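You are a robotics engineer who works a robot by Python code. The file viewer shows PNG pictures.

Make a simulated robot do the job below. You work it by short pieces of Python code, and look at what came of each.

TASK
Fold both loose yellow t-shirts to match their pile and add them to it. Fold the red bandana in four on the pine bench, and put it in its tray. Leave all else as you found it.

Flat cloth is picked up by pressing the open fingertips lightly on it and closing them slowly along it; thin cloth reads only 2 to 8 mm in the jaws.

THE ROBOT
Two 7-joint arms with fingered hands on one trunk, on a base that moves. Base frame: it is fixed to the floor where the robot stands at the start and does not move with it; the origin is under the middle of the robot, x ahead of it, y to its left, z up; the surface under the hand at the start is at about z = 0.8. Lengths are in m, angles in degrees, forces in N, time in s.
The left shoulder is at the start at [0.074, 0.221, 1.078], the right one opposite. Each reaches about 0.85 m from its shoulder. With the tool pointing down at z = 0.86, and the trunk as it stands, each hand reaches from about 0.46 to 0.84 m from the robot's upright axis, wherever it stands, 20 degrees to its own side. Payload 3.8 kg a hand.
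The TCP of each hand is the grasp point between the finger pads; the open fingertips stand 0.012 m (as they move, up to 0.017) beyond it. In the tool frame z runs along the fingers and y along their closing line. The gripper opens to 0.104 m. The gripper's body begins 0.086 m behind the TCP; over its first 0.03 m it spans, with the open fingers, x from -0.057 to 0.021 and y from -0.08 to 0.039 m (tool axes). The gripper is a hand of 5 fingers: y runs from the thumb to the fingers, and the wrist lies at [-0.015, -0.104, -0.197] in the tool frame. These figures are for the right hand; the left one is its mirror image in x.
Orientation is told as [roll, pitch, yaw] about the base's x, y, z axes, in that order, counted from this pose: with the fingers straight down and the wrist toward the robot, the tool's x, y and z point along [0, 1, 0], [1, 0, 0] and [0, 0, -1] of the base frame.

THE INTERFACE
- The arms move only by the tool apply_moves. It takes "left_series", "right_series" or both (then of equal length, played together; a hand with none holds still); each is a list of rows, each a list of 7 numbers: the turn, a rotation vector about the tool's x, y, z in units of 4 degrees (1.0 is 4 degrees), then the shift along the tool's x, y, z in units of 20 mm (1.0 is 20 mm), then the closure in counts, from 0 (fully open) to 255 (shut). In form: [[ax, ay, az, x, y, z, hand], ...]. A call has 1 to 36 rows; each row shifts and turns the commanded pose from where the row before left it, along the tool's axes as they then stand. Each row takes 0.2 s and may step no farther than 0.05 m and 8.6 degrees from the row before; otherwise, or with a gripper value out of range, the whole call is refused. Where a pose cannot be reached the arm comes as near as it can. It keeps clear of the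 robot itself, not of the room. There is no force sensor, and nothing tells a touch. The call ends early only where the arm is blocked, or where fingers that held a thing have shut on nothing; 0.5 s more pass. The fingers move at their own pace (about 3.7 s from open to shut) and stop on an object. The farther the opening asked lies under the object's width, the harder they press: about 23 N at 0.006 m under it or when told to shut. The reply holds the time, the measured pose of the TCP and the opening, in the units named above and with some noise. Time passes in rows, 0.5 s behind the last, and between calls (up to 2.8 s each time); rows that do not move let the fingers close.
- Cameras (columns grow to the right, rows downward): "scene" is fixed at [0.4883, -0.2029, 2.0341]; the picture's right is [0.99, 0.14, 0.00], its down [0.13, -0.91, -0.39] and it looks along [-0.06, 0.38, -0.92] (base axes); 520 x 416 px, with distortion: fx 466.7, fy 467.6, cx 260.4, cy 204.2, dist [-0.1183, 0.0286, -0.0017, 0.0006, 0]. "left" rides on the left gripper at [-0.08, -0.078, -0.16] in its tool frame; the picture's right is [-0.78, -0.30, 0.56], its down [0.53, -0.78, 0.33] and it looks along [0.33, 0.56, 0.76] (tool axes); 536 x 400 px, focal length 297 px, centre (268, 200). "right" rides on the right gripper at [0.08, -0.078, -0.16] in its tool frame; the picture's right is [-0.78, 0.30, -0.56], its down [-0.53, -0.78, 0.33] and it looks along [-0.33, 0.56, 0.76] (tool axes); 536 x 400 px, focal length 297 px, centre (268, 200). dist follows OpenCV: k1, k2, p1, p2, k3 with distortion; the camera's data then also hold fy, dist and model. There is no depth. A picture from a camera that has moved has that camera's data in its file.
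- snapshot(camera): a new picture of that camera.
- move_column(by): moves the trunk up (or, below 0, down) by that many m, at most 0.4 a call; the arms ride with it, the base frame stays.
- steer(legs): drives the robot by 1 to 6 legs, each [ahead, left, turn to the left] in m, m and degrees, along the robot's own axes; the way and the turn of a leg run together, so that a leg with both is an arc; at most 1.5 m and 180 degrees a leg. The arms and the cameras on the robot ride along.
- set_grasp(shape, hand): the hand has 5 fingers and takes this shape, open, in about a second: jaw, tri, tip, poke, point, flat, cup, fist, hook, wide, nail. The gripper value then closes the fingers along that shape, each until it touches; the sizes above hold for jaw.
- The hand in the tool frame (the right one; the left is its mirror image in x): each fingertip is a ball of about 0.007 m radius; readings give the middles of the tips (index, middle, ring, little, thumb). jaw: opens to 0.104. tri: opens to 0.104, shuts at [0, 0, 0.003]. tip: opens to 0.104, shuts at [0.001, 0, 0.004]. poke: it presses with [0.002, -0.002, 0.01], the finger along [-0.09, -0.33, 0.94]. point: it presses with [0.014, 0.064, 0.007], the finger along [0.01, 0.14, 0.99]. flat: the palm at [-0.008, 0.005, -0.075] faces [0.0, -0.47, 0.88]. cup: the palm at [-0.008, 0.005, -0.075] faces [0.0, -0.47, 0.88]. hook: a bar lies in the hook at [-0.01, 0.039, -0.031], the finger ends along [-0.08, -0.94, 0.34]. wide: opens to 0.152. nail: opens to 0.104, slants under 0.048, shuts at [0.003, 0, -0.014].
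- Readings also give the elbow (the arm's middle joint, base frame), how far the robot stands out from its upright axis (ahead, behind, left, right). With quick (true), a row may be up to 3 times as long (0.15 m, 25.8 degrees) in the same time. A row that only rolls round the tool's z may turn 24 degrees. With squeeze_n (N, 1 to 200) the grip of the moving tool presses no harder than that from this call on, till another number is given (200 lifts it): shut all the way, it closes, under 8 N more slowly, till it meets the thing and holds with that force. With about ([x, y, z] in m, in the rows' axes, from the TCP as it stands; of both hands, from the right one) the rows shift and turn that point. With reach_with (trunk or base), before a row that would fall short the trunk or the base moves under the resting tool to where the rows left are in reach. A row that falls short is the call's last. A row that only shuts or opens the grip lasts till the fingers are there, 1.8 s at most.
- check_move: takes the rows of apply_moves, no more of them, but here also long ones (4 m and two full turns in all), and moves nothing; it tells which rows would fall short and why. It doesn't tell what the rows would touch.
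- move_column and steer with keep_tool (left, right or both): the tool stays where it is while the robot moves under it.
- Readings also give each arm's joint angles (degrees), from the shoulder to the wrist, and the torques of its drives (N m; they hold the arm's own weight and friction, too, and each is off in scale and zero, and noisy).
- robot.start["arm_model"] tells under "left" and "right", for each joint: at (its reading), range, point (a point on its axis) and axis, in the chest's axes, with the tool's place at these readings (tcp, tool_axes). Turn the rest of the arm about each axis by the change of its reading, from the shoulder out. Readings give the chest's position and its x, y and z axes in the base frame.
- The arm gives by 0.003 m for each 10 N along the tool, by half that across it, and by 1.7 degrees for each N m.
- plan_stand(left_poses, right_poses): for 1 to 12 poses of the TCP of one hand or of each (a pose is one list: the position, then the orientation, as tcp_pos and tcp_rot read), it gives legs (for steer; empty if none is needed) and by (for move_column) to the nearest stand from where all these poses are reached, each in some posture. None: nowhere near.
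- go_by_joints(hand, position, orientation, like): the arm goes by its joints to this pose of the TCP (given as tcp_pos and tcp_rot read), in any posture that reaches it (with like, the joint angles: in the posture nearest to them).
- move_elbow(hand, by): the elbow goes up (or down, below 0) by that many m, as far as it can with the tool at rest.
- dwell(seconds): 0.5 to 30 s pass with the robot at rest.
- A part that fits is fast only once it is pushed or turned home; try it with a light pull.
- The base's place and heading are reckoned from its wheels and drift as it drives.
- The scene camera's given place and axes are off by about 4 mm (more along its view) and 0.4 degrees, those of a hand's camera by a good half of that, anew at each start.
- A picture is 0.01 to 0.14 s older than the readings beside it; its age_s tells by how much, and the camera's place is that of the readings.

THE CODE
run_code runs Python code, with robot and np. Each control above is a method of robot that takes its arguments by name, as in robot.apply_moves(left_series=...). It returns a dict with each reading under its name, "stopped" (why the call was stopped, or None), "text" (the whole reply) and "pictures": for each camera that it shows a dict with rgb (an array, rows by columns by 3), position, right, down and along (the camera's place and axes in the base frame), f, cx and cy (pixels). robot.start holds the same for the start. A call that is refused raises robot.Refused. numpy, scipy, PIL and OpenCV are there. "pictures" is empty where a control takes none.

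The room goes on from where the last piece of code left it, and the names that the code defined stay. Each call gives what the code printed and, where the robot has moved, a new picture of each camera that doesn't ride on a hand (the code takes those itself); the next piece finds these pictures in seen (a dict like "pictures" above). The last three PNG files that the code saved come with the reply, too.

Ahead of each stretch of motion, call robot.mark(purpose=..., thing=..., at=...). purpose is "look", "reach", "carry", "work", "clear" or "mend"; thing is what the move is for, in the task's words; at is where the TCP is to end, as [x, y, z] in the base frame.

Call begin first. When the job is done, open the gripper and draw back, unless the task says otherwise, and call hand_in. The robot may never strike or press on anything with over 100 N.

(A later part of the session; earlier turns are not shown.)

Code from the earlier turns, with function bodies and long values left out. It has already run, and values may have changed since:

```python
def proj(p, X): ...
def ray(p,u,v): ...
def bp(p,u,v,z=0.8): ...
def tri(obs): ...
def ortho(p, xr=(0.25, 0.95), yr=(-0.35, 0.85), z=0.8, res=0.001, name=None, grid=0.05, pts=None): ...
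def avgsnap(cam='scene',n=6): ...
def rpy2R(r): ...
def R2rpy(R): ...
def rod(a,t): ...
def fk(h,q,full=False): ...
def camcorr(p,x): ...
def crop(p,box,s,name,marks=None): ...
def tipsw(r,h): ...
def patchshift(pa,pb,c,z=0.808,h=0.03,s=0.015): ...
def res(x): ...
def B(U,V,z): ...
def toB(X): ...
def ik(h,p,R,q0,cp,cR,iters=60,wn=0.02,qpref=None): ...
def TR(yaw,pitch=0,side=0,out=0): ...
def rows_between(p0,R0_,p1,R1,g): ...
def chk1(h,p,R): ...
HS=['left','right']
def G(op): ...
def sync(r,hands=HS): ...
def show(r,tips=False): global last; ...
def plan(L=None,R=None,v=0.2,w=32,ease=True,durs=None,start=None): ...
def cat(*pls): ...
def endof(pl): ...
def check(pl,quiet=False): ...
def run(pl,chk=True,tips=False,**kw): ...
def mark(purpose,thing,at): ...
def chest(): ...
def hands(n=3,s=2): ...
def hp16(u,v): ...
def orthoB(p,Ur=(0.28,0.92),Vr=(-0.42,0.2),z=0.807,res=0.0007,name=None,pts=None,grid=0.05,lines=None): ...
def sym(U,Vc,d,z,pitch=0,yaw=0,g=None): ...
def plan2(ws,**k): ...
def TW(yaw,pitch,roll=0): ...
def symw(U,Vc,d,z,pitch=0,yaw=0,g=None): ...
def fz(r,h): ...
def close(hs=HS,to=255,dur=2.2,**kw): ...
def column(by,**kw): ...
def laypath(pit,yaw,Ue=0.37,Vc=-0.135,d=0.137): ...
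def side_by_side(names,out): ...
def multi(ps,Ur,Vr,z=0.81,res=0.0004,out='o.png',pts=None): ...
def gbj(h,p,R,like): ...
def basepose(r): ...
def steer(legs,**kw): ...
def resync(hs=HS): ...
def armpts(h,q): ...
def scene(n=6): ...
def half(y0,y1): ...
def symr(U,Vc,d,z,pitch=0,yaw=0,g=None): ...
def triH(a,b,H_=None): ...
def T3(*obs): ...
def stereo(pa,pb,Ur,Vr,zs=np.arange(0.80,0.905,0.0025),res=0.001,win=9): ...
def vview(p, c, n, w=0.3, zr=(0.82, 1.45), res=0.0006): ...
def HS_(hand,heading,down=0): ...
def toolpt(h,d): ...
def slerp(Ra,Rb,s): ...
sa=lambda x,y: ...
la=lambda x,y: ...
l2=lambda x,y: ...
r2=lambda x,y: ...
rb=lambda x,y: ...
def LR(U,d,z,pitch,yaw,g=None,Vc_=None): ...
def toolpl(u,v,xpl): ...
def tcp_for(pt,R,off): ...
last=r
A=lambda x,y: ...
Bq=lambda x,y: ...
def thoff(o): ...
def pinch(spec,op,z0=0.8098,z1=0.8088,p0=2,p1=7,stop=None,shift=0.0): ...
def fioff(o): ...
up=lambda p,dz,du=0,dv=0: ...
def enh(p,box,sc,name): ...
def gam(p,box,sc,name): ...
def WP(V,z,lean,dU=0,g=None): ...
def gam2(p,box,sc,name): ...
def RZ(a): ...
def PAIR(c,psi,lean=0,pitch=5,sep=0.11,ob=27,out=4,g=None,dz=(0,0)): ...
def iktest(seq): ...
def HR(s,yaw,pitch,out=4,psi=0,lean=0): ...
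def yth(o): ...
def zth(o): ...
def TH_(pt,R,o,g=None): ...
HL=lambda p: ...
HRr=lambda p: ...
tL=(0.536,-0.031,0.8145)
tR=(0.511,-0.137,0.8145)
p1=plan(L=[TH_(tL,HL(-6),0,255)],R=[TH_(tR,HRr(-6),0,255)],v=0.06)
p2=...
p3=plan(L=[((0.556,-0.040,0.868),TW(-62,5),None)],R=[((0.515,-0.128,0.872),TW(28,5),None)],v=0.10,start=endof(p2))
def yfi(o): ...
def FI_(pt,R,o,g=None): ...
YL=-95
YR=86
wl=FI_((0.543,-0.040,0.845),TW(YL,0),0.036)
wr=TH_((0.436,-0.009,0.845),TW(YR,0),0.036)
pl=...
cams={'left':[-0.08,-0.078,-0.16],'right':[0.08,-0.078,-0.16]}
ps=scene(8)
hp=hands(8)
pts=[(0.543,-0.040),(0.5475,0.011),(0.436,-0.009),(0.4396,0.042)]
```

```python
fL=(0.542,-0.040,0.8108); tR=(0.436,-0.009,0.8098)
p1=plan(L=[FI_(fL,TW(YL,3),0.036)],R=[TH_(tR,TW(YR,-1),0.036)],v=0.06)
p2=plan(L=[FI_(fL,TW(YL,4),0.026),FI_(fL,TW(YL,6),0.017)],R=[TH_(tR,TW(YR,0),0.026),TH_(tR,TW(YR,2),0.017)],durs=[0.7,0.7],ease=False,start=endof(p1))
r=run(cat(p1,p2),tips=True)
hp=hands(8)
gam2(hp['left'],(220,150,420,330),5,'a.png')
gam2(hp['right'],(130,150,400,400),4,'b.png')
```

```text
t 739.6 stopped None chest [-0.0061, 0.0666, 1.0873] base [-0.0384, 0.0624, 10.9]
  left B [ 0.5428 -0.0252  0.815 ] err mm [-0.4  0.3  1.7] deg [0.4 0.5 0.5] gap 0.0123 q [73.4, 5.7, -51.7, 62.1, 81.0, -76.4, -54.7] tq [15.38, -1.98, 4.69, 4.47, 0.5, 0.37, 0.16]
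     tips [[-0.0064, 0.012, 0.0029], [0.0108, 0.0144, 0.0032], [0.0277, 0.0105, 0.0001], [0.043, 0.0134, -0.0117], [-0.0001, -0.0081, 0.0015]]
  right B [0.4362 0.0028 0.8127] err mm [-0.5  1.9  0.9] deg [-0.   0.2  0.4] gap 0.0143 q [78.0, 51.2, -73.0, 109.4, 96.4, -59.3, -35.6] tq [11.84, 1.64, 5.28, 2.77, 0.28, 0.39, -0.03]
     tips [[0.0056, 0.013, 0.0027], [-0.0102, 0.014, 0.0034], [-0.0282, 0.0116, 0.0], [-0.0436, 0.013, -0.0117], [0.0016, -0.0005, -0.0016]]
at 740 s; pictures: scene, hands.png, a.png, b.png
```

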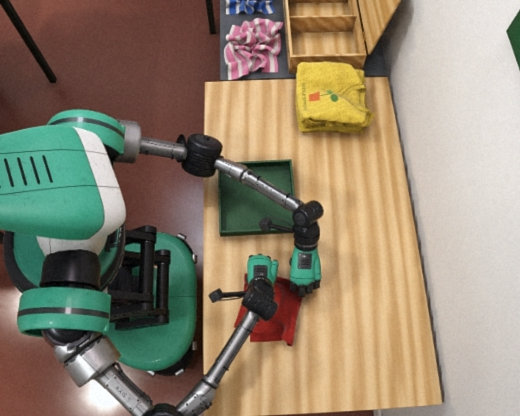

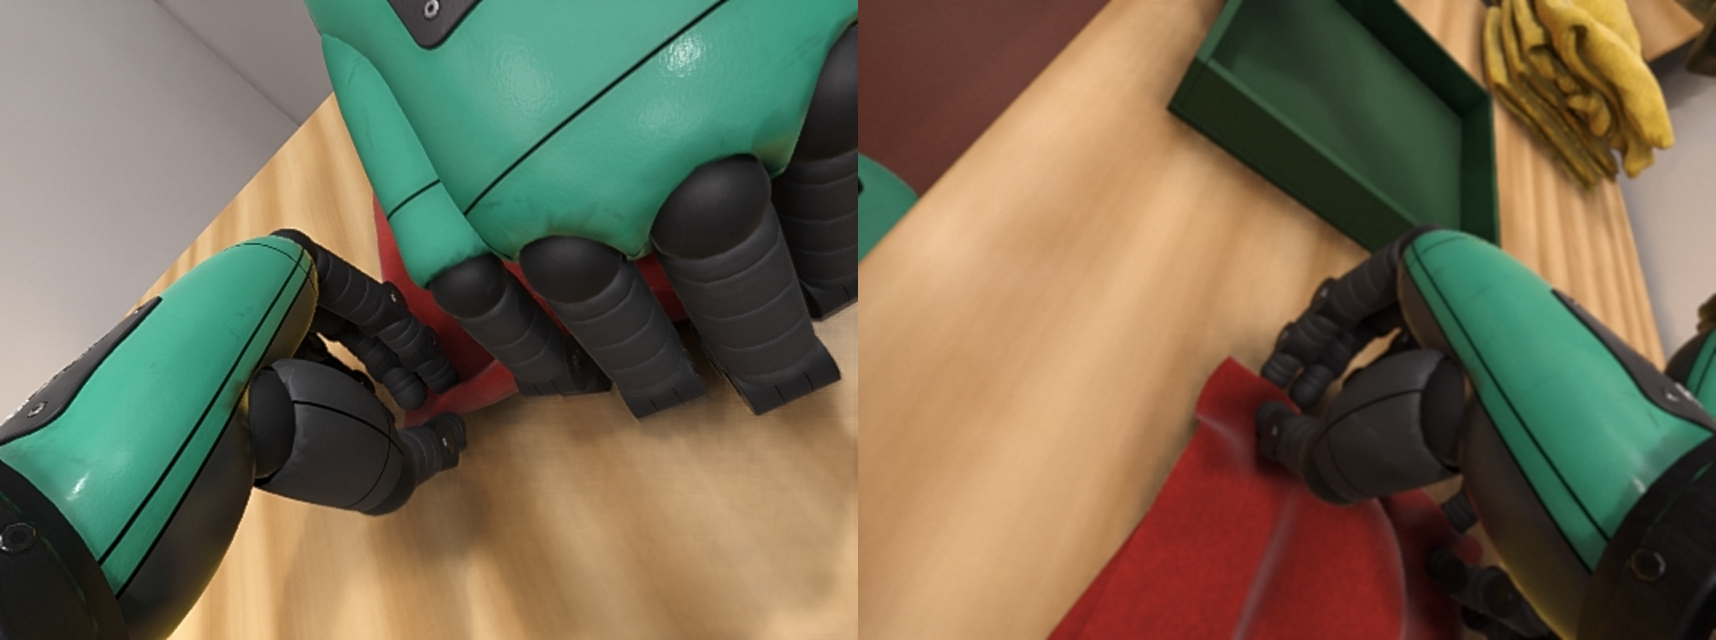

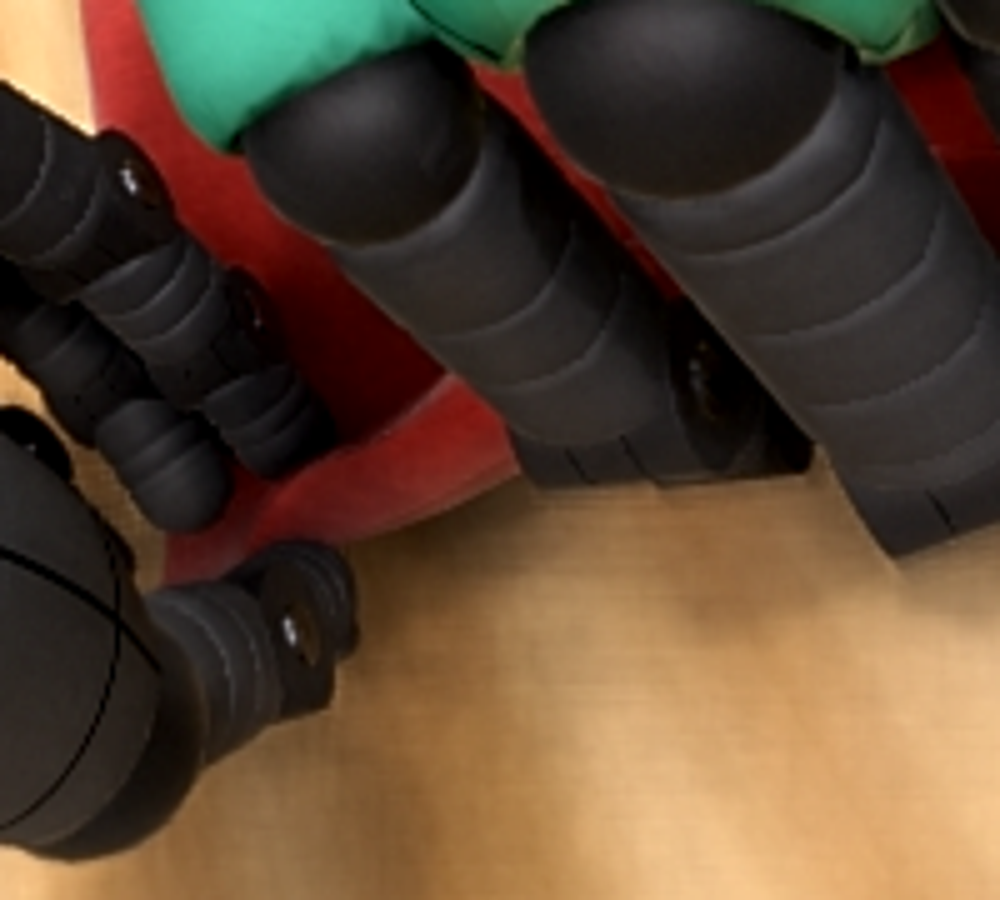

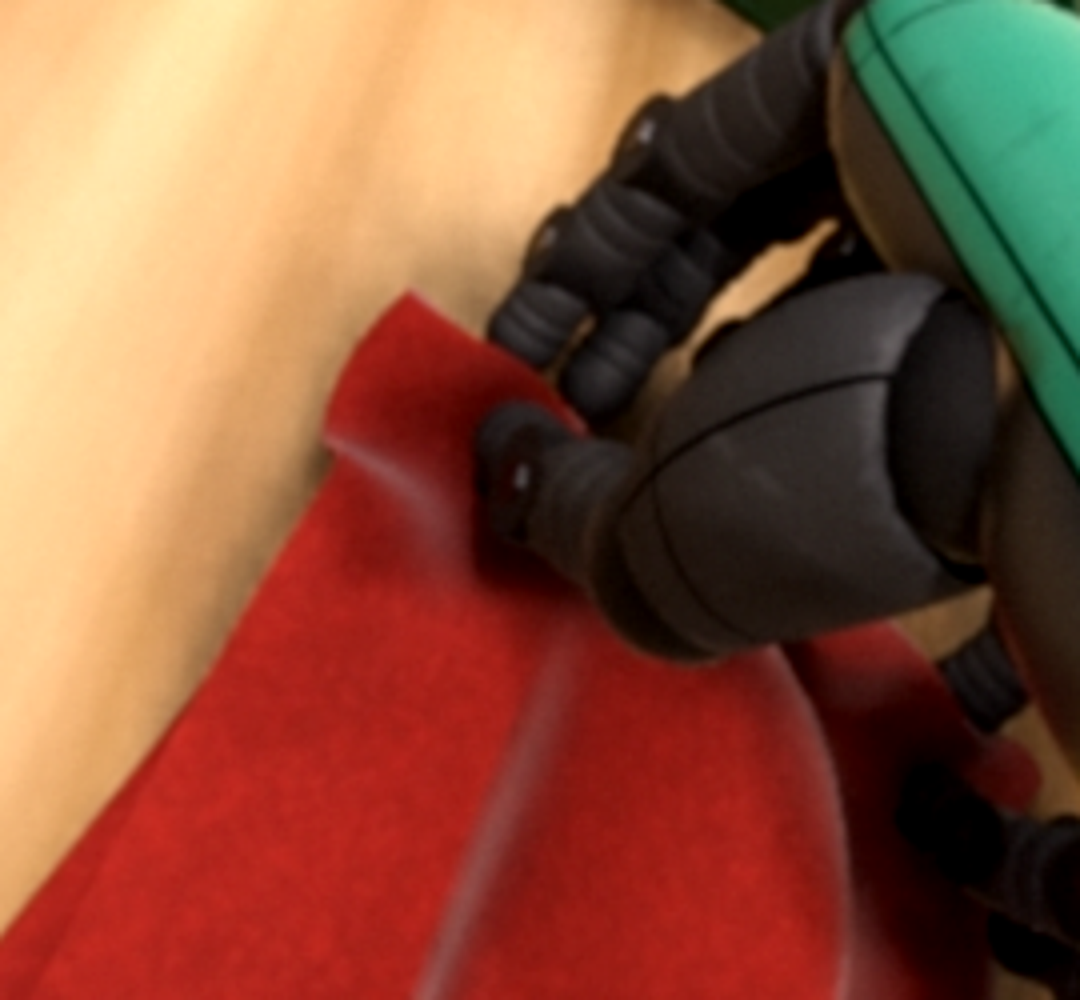

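```python
p=hp['right']
def rayB(p,u,v): return toB(p['position']),toB(ray(p,u,v))
for nm,(x,y) in dict(corner=(410,290),e1=(490,340),e2=(540,378),e3=(585,432),arch=(325,440),idx=(525,325),mid=(600,385),thumb=(510,432)).items():
    o,d=rayB(p,130+x/4-.5,150+y/4-.5)
    print(nm,[np.round(o+d*(z-o[2])/d[2],4).tolist() for z in (0.805,0.812,0.82,0.828)])
for h in HS:
    R=rpy2R(last[h+'_tcp_rot']); print(h,np.round(toB(np.array(last[h+'_tcp_pos'])+np.array(last[h+'_fingertips'])@R.T),4).tolist())
```

```text
corner [[0.4132, 0.0188, 0.805], [0.4105, 0.0149, 0.812], [0.4076, 0.0104, 0.82], [0.4046, 0.0059, 0.828]]
e1 [[0.4299, 0.0175, 0.805], [0.4265, 0.0137, 0.812], [0.4227, 0.0092, 0.82], [0.4189, 0.0048, 0.828]]
e2 [[0.4411, 0.0155, 0.805], [0.4373, 0.0117, 0.812], [0.433, 0.0074, 0.82], [0.4286, 0.003, 0.828]]
e3 [[0.4524, 0.0102, 0.805], [0.4481, 0.0066, 0.812], [0.4432, 0.0025, 0.82], [0.4383, -0.0015, 0.828]]
arch [[0.4079, -0.0108, 0.805], [0.4055, -0.0135, 0.812], [0.4028, -0.0166, 0.82], [0.4, -0.0196, 0.828]]
idx [[0.4356, 0.0234, 0.805], [0.432, 0.0193, 0.812], [0.428, 0.0146, 0.82], [0.4239, 0.0099, 0.828]]
mid [[0.4533, 0.0199, 0.805], [0.449, 0.0159, 0.812], [0.4441, 0.0114, 0.82], [0.4391, 0.0068, 0.828]]
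thumb [[0.4381, 0.0039, 0.805], [0.4344, 0.0006, 0.812], [0.4302, -0.0032, 0.82], [0.426, -0.007, 0.828]]
left [[0.5353, -0.0368, 0.8132], [0.5522, -0.0408, 0.8133], [0.5694, -0.0382, 0.8162], [0.5844, -0.0414, 0.8283], [0.5435, -0.0173, 0.8127]]
right [[0.4316, 0.0163, 0.8105], [0.4474, 0.0161, 0.8098], [0.4652, 0.0122, 0.813], [0.4807, 0.012, 0.8247], [0.4346, 0.0024, 0.8143]]
at 740 s; pictures: none, as the robot has not moved
```

```python
fR=(0.4375,0.0145,0.8088)
p1=plan(R=[FI_(fR,TW(YR,-12),0.022),FI_(fR,TW(YR,-12),0.030),FI_(fR,TW(YR,1),0.030)],durs=[0.5,0.4,0.6],ease=False)
p2=plan(R=[FI_(fR,TW(YR,2),0.021)],durs=[0.7],ease=False,start=endof(p1))
r=run(cat(p1,p2),tips=True)
hp=hands(8)
gam2(hp['right'],(130,150,400,400),4,'b.png')
for h in HS:
    R=rpy2R(last[h+'_tcp_rot']); print(h,np.round(toB(np.array(last[h+'_tcp_pos'])+np.array(last[h+'_fingertips'])@R.T),4).tolist())
```

```text
t 743.1 stopped None chest [-0.006, 0.0665, 1.0868] base [-0.0384, 0.0624, 10.9]
  left B [ 0.5431 -0.0259  0.8155] err mm [-0.1 -0.3  2.2] deg [0.4 0.5 0.5] gap 0.0112 q [73.5, 5.7, -51.7, 62.1, 81.0, -76.5, -54.6] tq [14.75, -1.66, 4.3, 3.85, 0.28, 0.28, 0.1]
     tips [[-0.0058, 0.0131, 0.004], [0.0104, 0.0132, 0.003], [0.0275, 0.0088, -0.0003], [0.0431, 0.0096, -0.0128], [-0.0008, -0.0101, 0.0026]]
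  right B [ 0.4362 -0.0009  0.8126] err mm [-0.1  1.4  0.4] deg [0.2 0.1 0.5] gap 0.0154 q [78.6, 51.8, -73.7, 109.7, 96.7, -59.0, -35.7] tq [12.68, 1.12, 5.71, 3.26, 0.33, 0.66, 0.03]
     tips [[0.0058, 0.0117, 0.0033], [-0.0105, 0.0141, 0.0028], [-0.028, 0.0135, 0.0004], [-0.0427, 0.0147, -0.0118], [0.0011, -0.0007, -0.0025]]
left [[0.5361, -0.0387, 0.8127], [0.5522, -0.0402, 0.8139], [0.5697, -0.0371, 0.8169], [0.5851, -0.0382, 0.8295], [0.5433, -0.016, 0.8119]]
right [[0.4313, 0.0114, 0.8097], [0.4478, 0.0125, 0.8102], [0.4652, 0.0104, 0.8126], [0.4799, 0.0101, 0.8248], [0.4351, -0.0015, 0.8151]]
at 744 s; pictures: scene, hands.png, b.png
```

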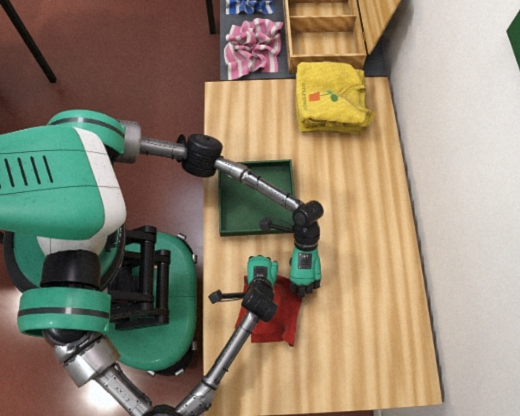

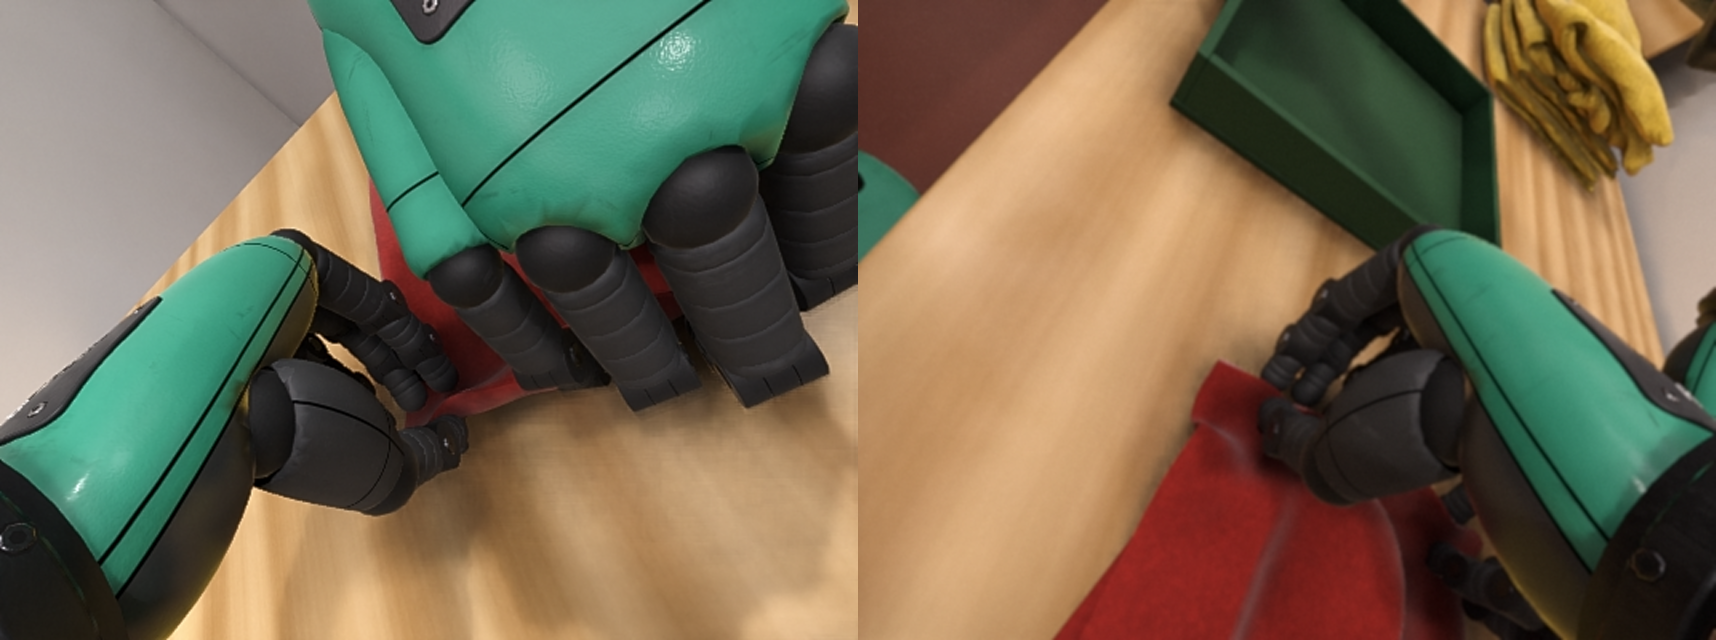

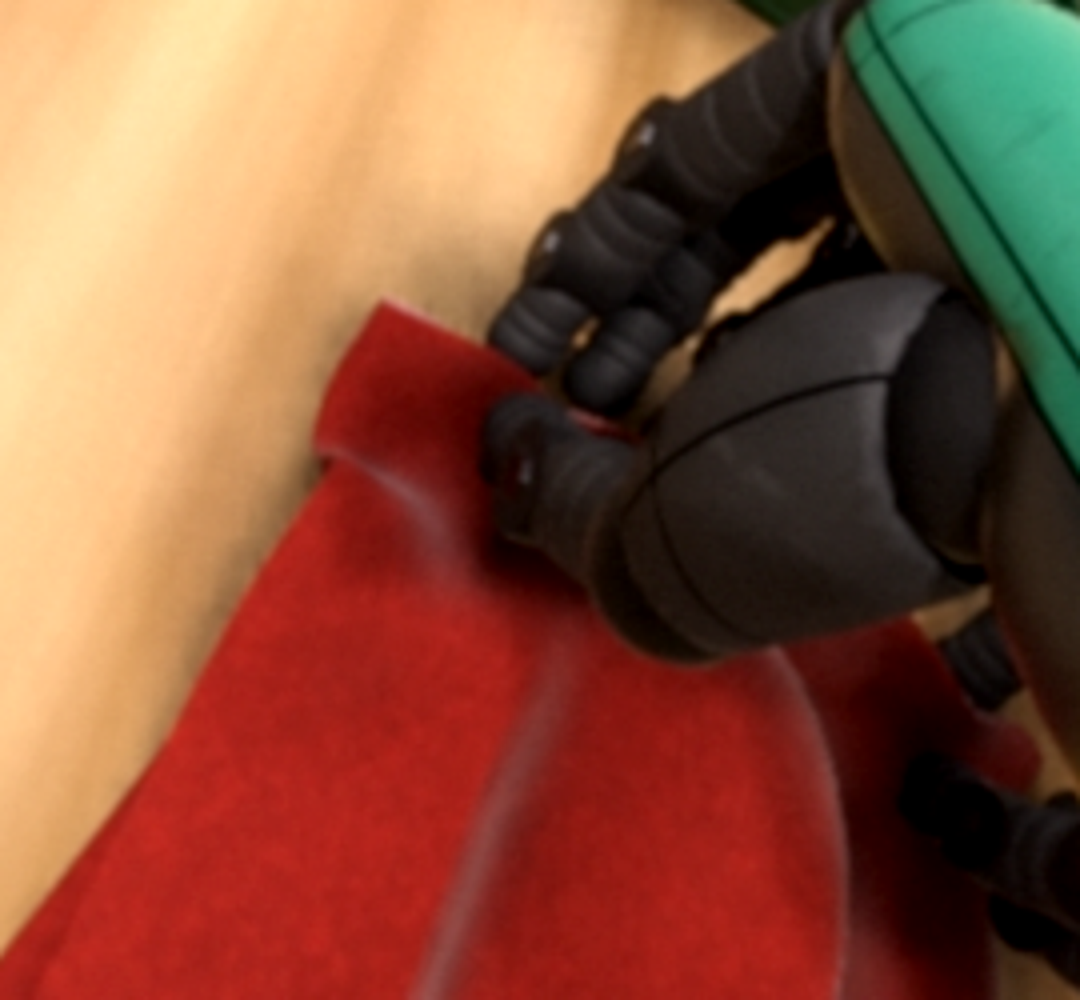

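```python
fR=(0.4375,0.0150,0.8088)
p1=plan(R=[FI_(fR,TW(YR,-8),0.038),FI_(fR,TW(YR,2),0.038)],durs=[0.8,0.6],ease=False)
r=run(p1,tips=True)
hp=hands(8)
gam2(hp['right'],(130,150,400,400),4,'b.png')
def tipsB():
    for h in HS:
        R=rpy2R(last[h+'_tcp_rot']); print(h,np.round(toB(np.array(last[h+'_tcp_pos'])+np.array(last[h+'_fingertips'])@R.T),4).tolist())
tipsB()
```

```text
t 745.5 stopped None chest [-0.0065, 0.0667, 1.087] base [-0.0384, 0.0624, 10.9]
  left B [ 0.543  -0.0256  0.8155] err mm [-0.3 -0.1  2.2] deg [0.4 0.6 0.5] gap 0.0112 q [73.5, 5.7, -51.7, 62.1, 81.0, -76.5, -54.7] tq [14.76, -1.97, 4.1, 3.76, 0.26, 0.15, 0.14]
     tips [[-0.0058, 0.0131, 0.004], [0.0104, 0.0132, 0.003], [0.0275, 0.0088, -0.0003], [0.0431, 0.0096, -0.0128], [-0.0008, -0.0101, 0.0026]]
  right B [ 0.4362 -0.0107  0.8148] err mm [0.5 1.1 2.9] deg [-0.2 -0.1  0.3] gap 0.0383 q [77.6, 53.5, -72.4, 110.1, 97.7, -59.4, -37.5] tq [10.45, 1.64, 3.91, 2.82, 0.05, 0.45, -0.07]
     tips [[0.0064, 0.0262, 0.0035], [-0.0109, 0.026, 0.004], [-0.028, 0.0255, -0.0003], [-0.0423, 0.0283, -0.0134], [0.0001, -0.0263, 0.0027]]
left [[0.536, -0.0384, 0.8127], [0.5521, -0.04, 0.8139], [0.5695, -0.0369, 0.8169], [0.5849, -0.0379, 0.8296], [0.5431, -0.0158, 0.8119]]
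right [[0.4317, 0.016, 0.8123], [0.449, 0.0145, 0.8118], [0.466, 0.0126, 0.8161], [0.4804, 0.0138, 0.8294], [0.4341, -0.0368, 0.8111]]
at 745 s; pictures: scene, hands.png, b.png
```

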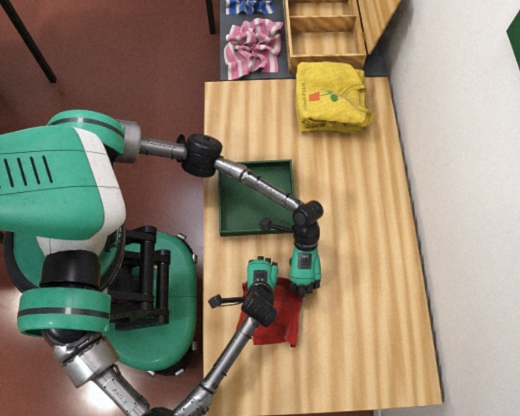

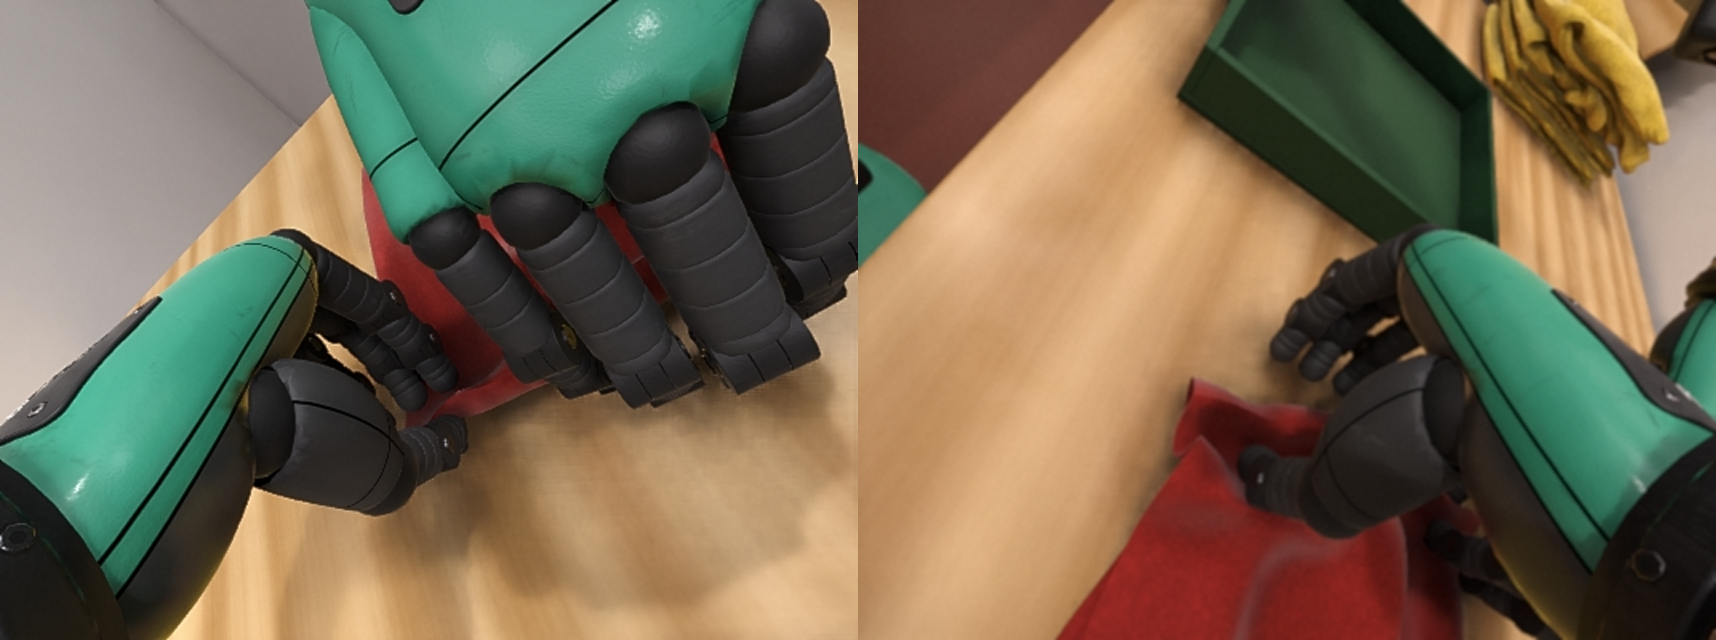

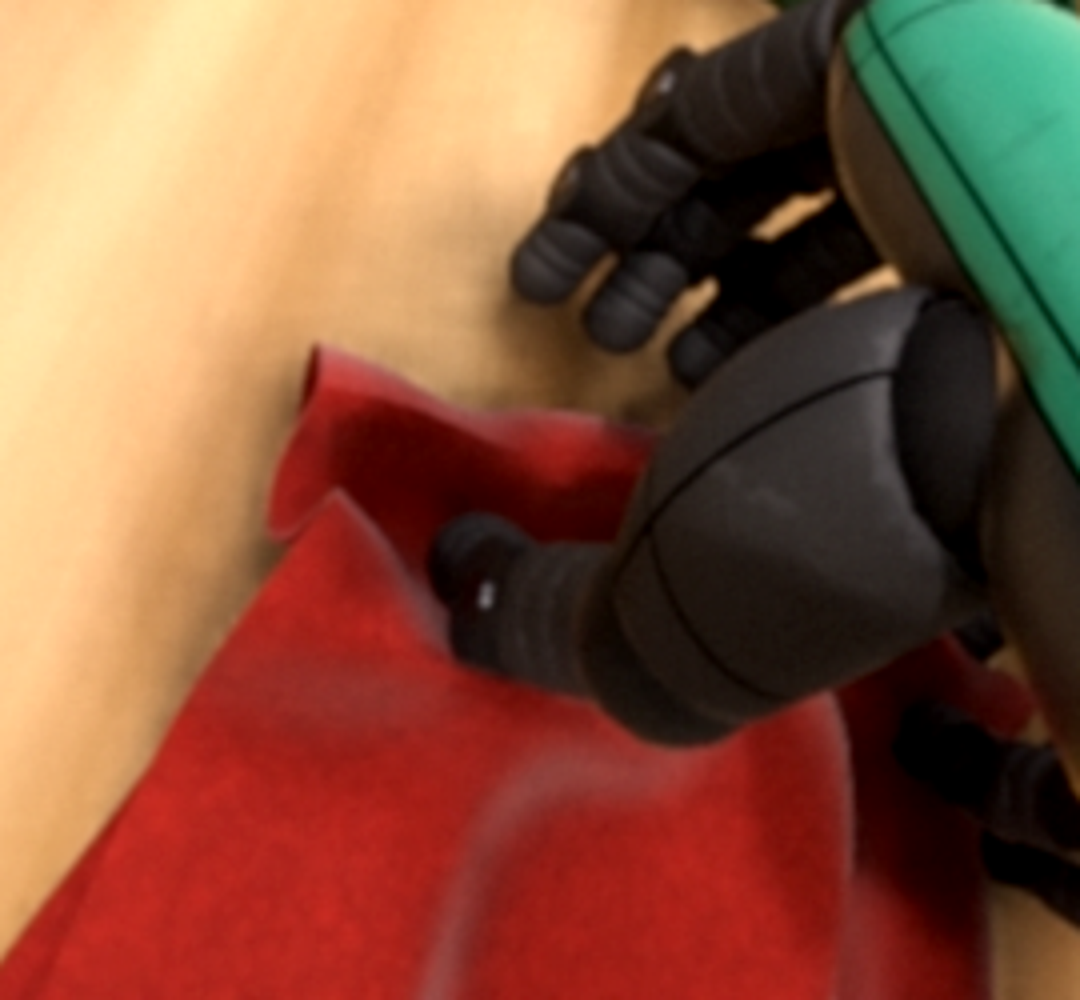

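```python
p1=plan(R=[((0.4357,-0.011,0.8115),TW(YR,0.5),None),((0.4357,-0.012,0.8112),TW(YR,3),G(0.024)),((0.4357,-0.013,0.8108),TW(YR,6),G(0.017))],durs=[0.2,0.8,0.4],ease=False)
r=run(p1,tips=True); tipsB()
hp=hands(8)
gam2(hp['right'],(130,150,400,400),4,'b.png')
```

```text
t 747.4 stopped None chest [-0.0063, 0.0668, 1.0869] base [-0.0384, 0.0624, 10.9]
  left B [ 0.5431 -0.0256  0.8155] err mm [-0.2 -0.1  2.2] deg [0.4 0.5 0.5] gap 0.0112 q [73.5, 5.7, -51.7, 62.1, 81.0, -76.5, -54.6] tq [14.86, -1.77, 4.19, 3.88, 0.25, 0.17, 0.14]
     tips [[-0.0058, 0.0131, 0.004], [0.0104, 0.0132, 0.003], [0.0275, 0.0088, -0.0003], [0.0431, 0.0096, -0.0128], [-0.0008, -0.0101, 0.0026]]
  right B [ 0.4355 -0.0113  0.8124] err mm [-0.2  1.7  1.6] deg [-0.2  0.1  0.5] gap 0.0152 q [74.8, 55.2, -70.8, 110.1, 101.0, -56.5, -41.5] tq [10.47, 2.26, 4.56, 2.97, 0.19, 0.33, -0.08]
     tips [[0.0063, 0.0131, 0.0035], [-0.011, 0.0129, 0.0026], [-0.028, 0.0117, 0.0005], [-0.0435, 0.0134, -0.0135], [0.0007, -0.0004, -0.0021]]
left [[0.536, -0.0385, 0.8127], [0.5522, -0.04, 0.8139], [0.5696, -0.0369, 0.8169], [0.5851, -0.038, 0.8295], [0.5432, -0.0158, 0.8119]]
right [[0.4303, 0.0025, 0.8103], [0.4475, 0.0009, 0.8112], [0.4644, -0.0018, 0.8131], [0.4799, -0.0029, 0.8272], [0.4348, -0.0119, 0.8144]]
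at 748 s; pictures: scene, hands.png, b.png
```

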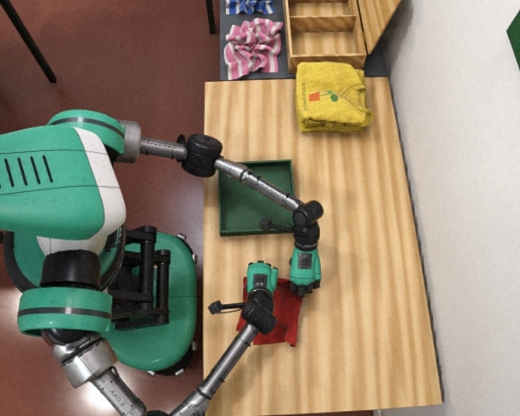

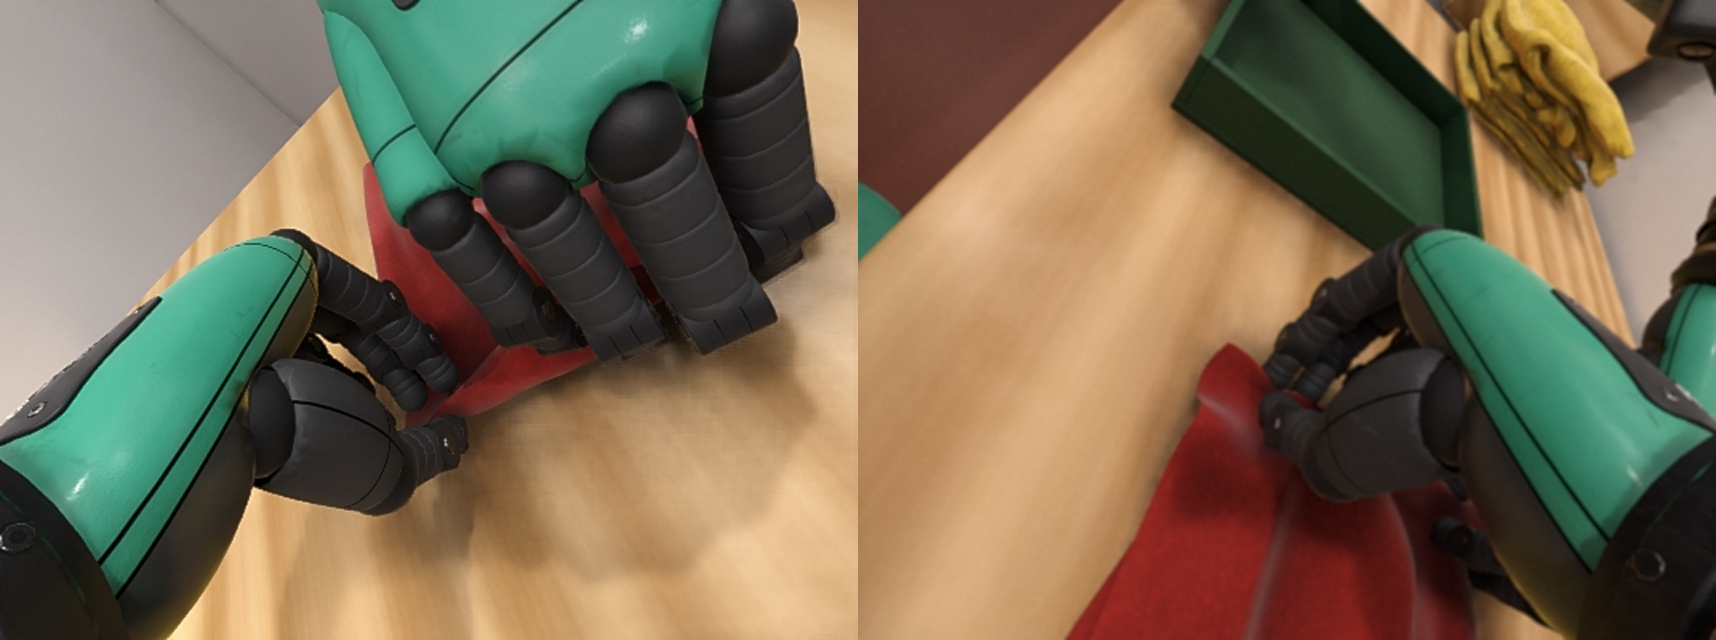

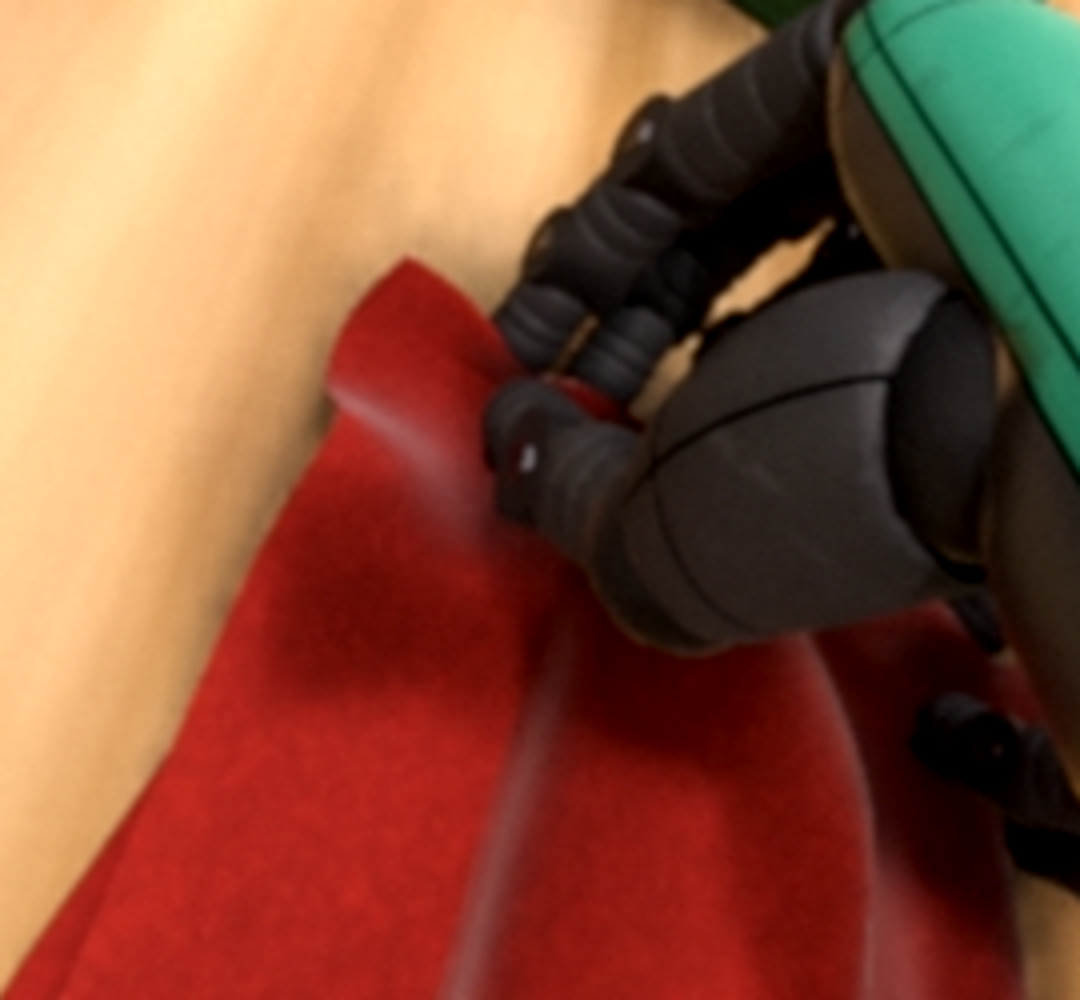

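```python
pl=plan(L=[((0.5432,-0.0270,0.8128),TW(YL,7),None)],R=[((0.4357,-0.0135,0.8108),TW(YR,8),None)],durs=[0.2],ease=False)
for h in HS:
    for row in pl[h]['rows']: row[6]=255
    pl[h]['g'][:]=255
p2=plan(L=[(None,None,255)],R=[(None,None,255)],durs=[0.8],ease=False,start=endof(pl))
r=run(cat(pl,p2),chk=False,tips=True)
mark('mend','red bandana',(0.53,-0.04,0.87))
pl=plan(L=[((0.540,-0.038,0.868),TW(YL,10),None)],R=[((0.433,-0.026,0.865),TW(YR,8),None)],v=0.06)
r=run(pl,tips=True)
ps=scene(8)
hp=hands(8)
gam2(hp['right'],(100,150,400,400),4,'b.png')
orthoB(ps,(0.33,0.62),(-0.22,0.06),z=0.81,res=0.0004,name='s.png')
```

```text
t 749.3 stopped None chest [-0.0064, 0.0666, 1.0869] base [-0.0384, 0.0624, 10.9]
  left B [ 0.543  -0.0274  0.8167] err mm [-0.2 -0.4  3.9] deg [-0.1  0.4  0.5] gap 0.0073 q [72.9, 5.7, -50.9, 62.2, 81.8, -76.0, -55.4] tq [13.59, -0.73, 3.27, 3.42, -0.11, -0.04, 0.13]
     tips [[-0.0076, 0.0095, 0.0034], [0.0113, 0.0108, 0.0033], [0.0277, 0.007, 0.0015], [0.0427, 0.0075, -0.0114], [-0.001, -0.0038, -0.0003]]
  right B [ 0.4355 -0.0121  0.8115] err mm [-0.2  1.4  0.7] deg [-0.2  0.1  0.5] gap 0.0051 q [73.4, 56.1, -69.9, 110.0, 102.9, -55.1, -43.8] tq [11.53, 1.19, 5.21, 3.08, 0.45, 0.53, -0.02]
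     tips [[0.0069, 0.01, 0.0039], [-0.0106, 0.0087, 0.0019], [-0.0274, 0.0051, 0.0], [-0.0423, 0.0081, -0.0128], [0.001, -0.0008, -0.0015]]
t 751.5 stopped None chest [-0.0055, 0.0667, 1.0867] base [-0.0384, 0.0624, 10.9]
  left B [ 0.5404 -0.0379  0.8686] err mm [0.4 0.1 0.6] deg [0.4 0.2 0.5] gap 0.0051 q [76.5, 5.7, -49.6, 64.5, 84.6, -77.9, -51.4] tq [16.51, -2.79, 5.37, 4.37, 0.68, 0.47, 0.13]
     tips [[-0.0057, 0.0113, 0.0044], [0.0107, 0.009, 0.0034], [0.0282, 0.0057, 0.0011], [0.0429, 0.007, -0.0113], [-0.0011, -0.0033, 0.0011]]
  right B [ 0.4334 -0.0254  0.8655] err mm [0.4 0.6 0.5] deg [-0.1  0.1  0.5] gap 0.0044 q [78.9, 59.2, -67.7, 112.6, 107.6, -59.8, -41.3] tq [12.01, 0.93, 5.74, 2.26, 0.53, 0.66, -0.01]
     tips [[0.0069, 0.01, 0.0039], [-0.0106, 0.0087, 0.0019], [-0.0274, 0.0051, 0.0], [-0.0429, 0.0077, -0.013], [0.001, -0.0008, -0.0015]]
at 752 s; pictures: scene, hands.png, b.png, s.png
```

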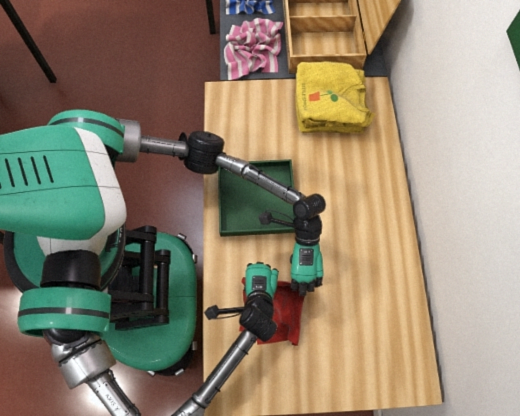

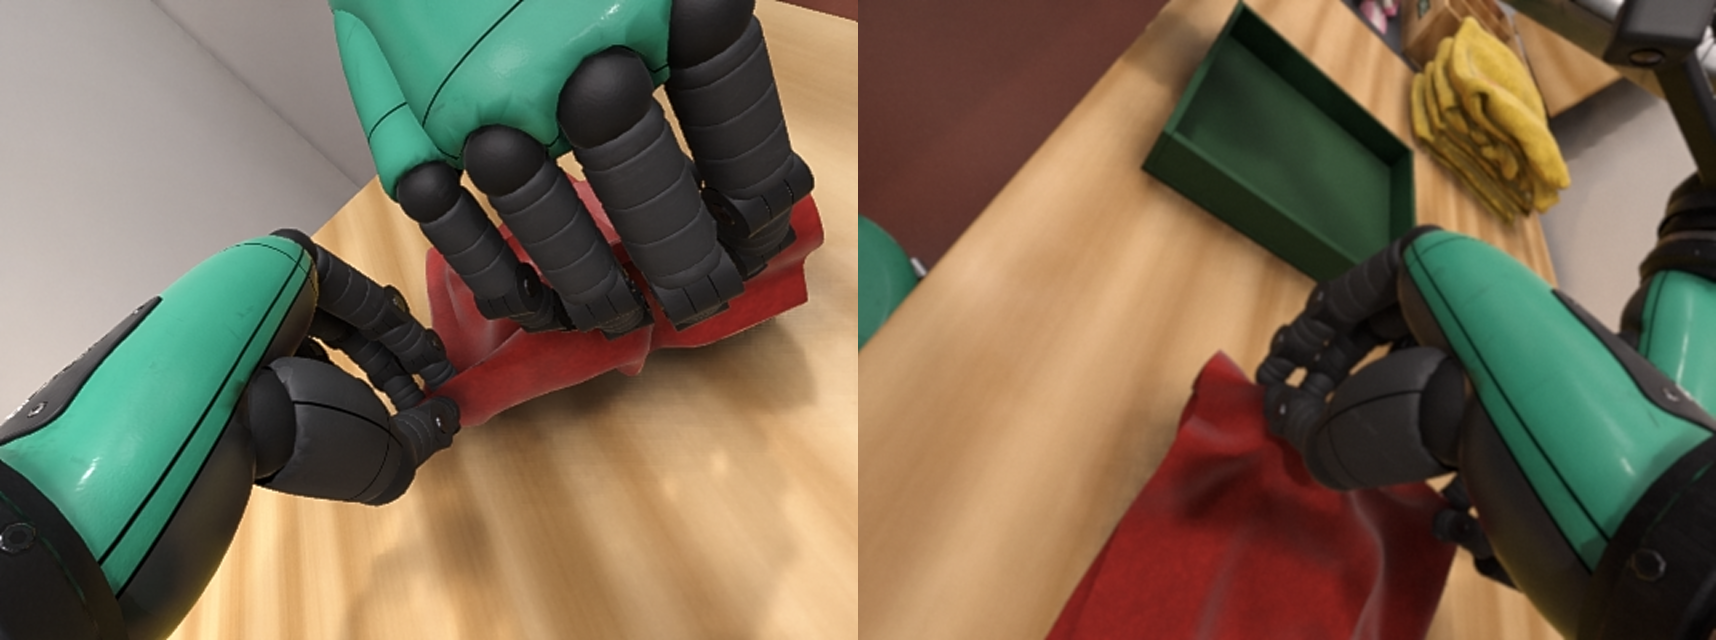

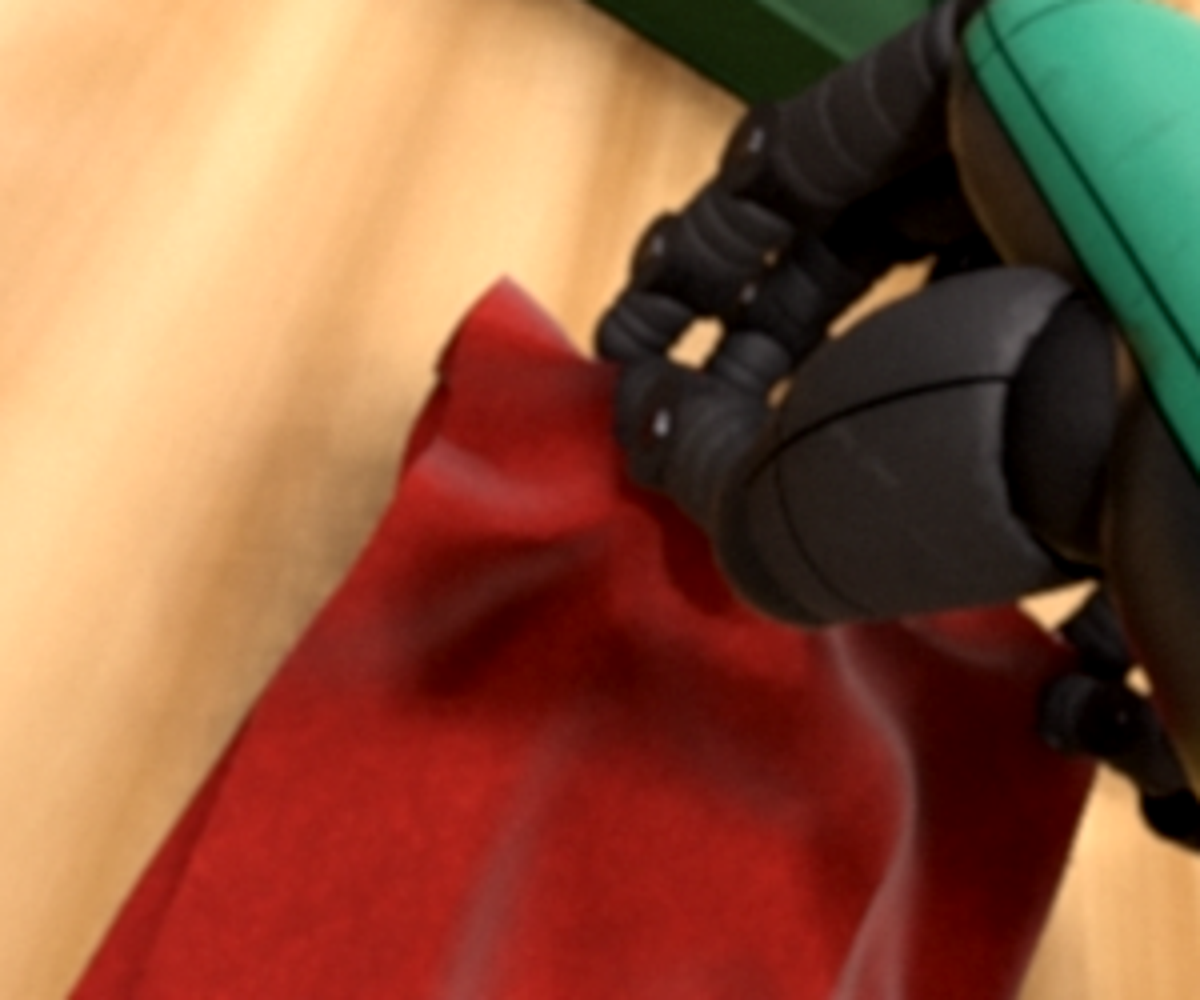

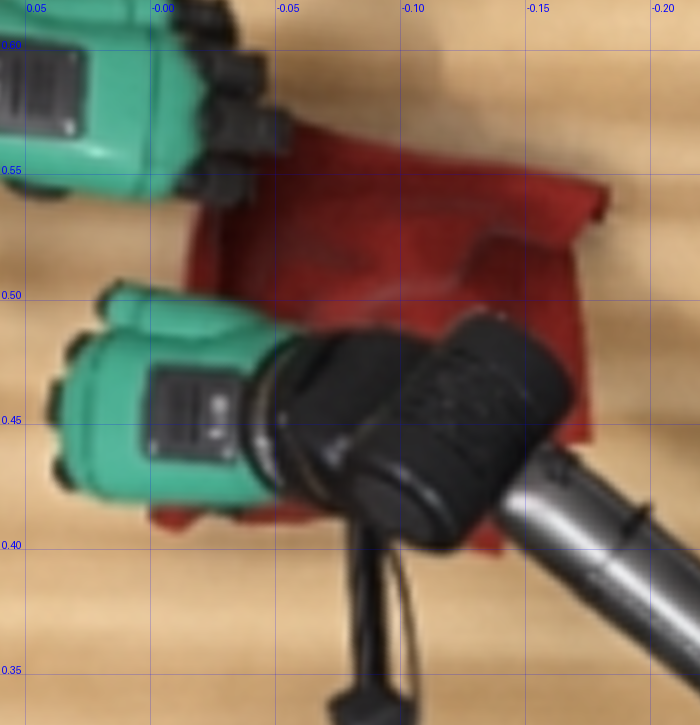

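```python
gam2(hp['left'],(250,90,536,300),5,'a.png')
p=hp['right']
o,d=rayB(p,100+505/4-.5,150+275/4-.5); print([np.round(o+d*(z-o[2])/d[2],4).tolist() for z in (0.805,0.82,0.835,0.85,0.865)])
print(T3((hp['right'],226.25,218.75),(hp['left'],514,148)))
print(T3((hp['right'],226.25,218.75),(hp['left'],509,124)))
```

```text
[[0.4255, 0.0306, 0.805], [0.4198, 0.0199, 0.82], [0.4141, 0.0091, 0.835], [0.4084, -0.0016, 0.85], [0.4027, -0.0124, 0.865]]
(array([ 0.405, -0.01 ,  0.861]), [(np.float64(0.6), np.float64(0.9)), (np.float64(1.8), np.float64(-0.5))])
(array([ 0.401, -0.016,  0.87 ]), [(np.float64(0.5), np.float64(0.7)), (np.float64(1.4), np.float64(-0.4))])
at 752 s; pictures: a.png
```

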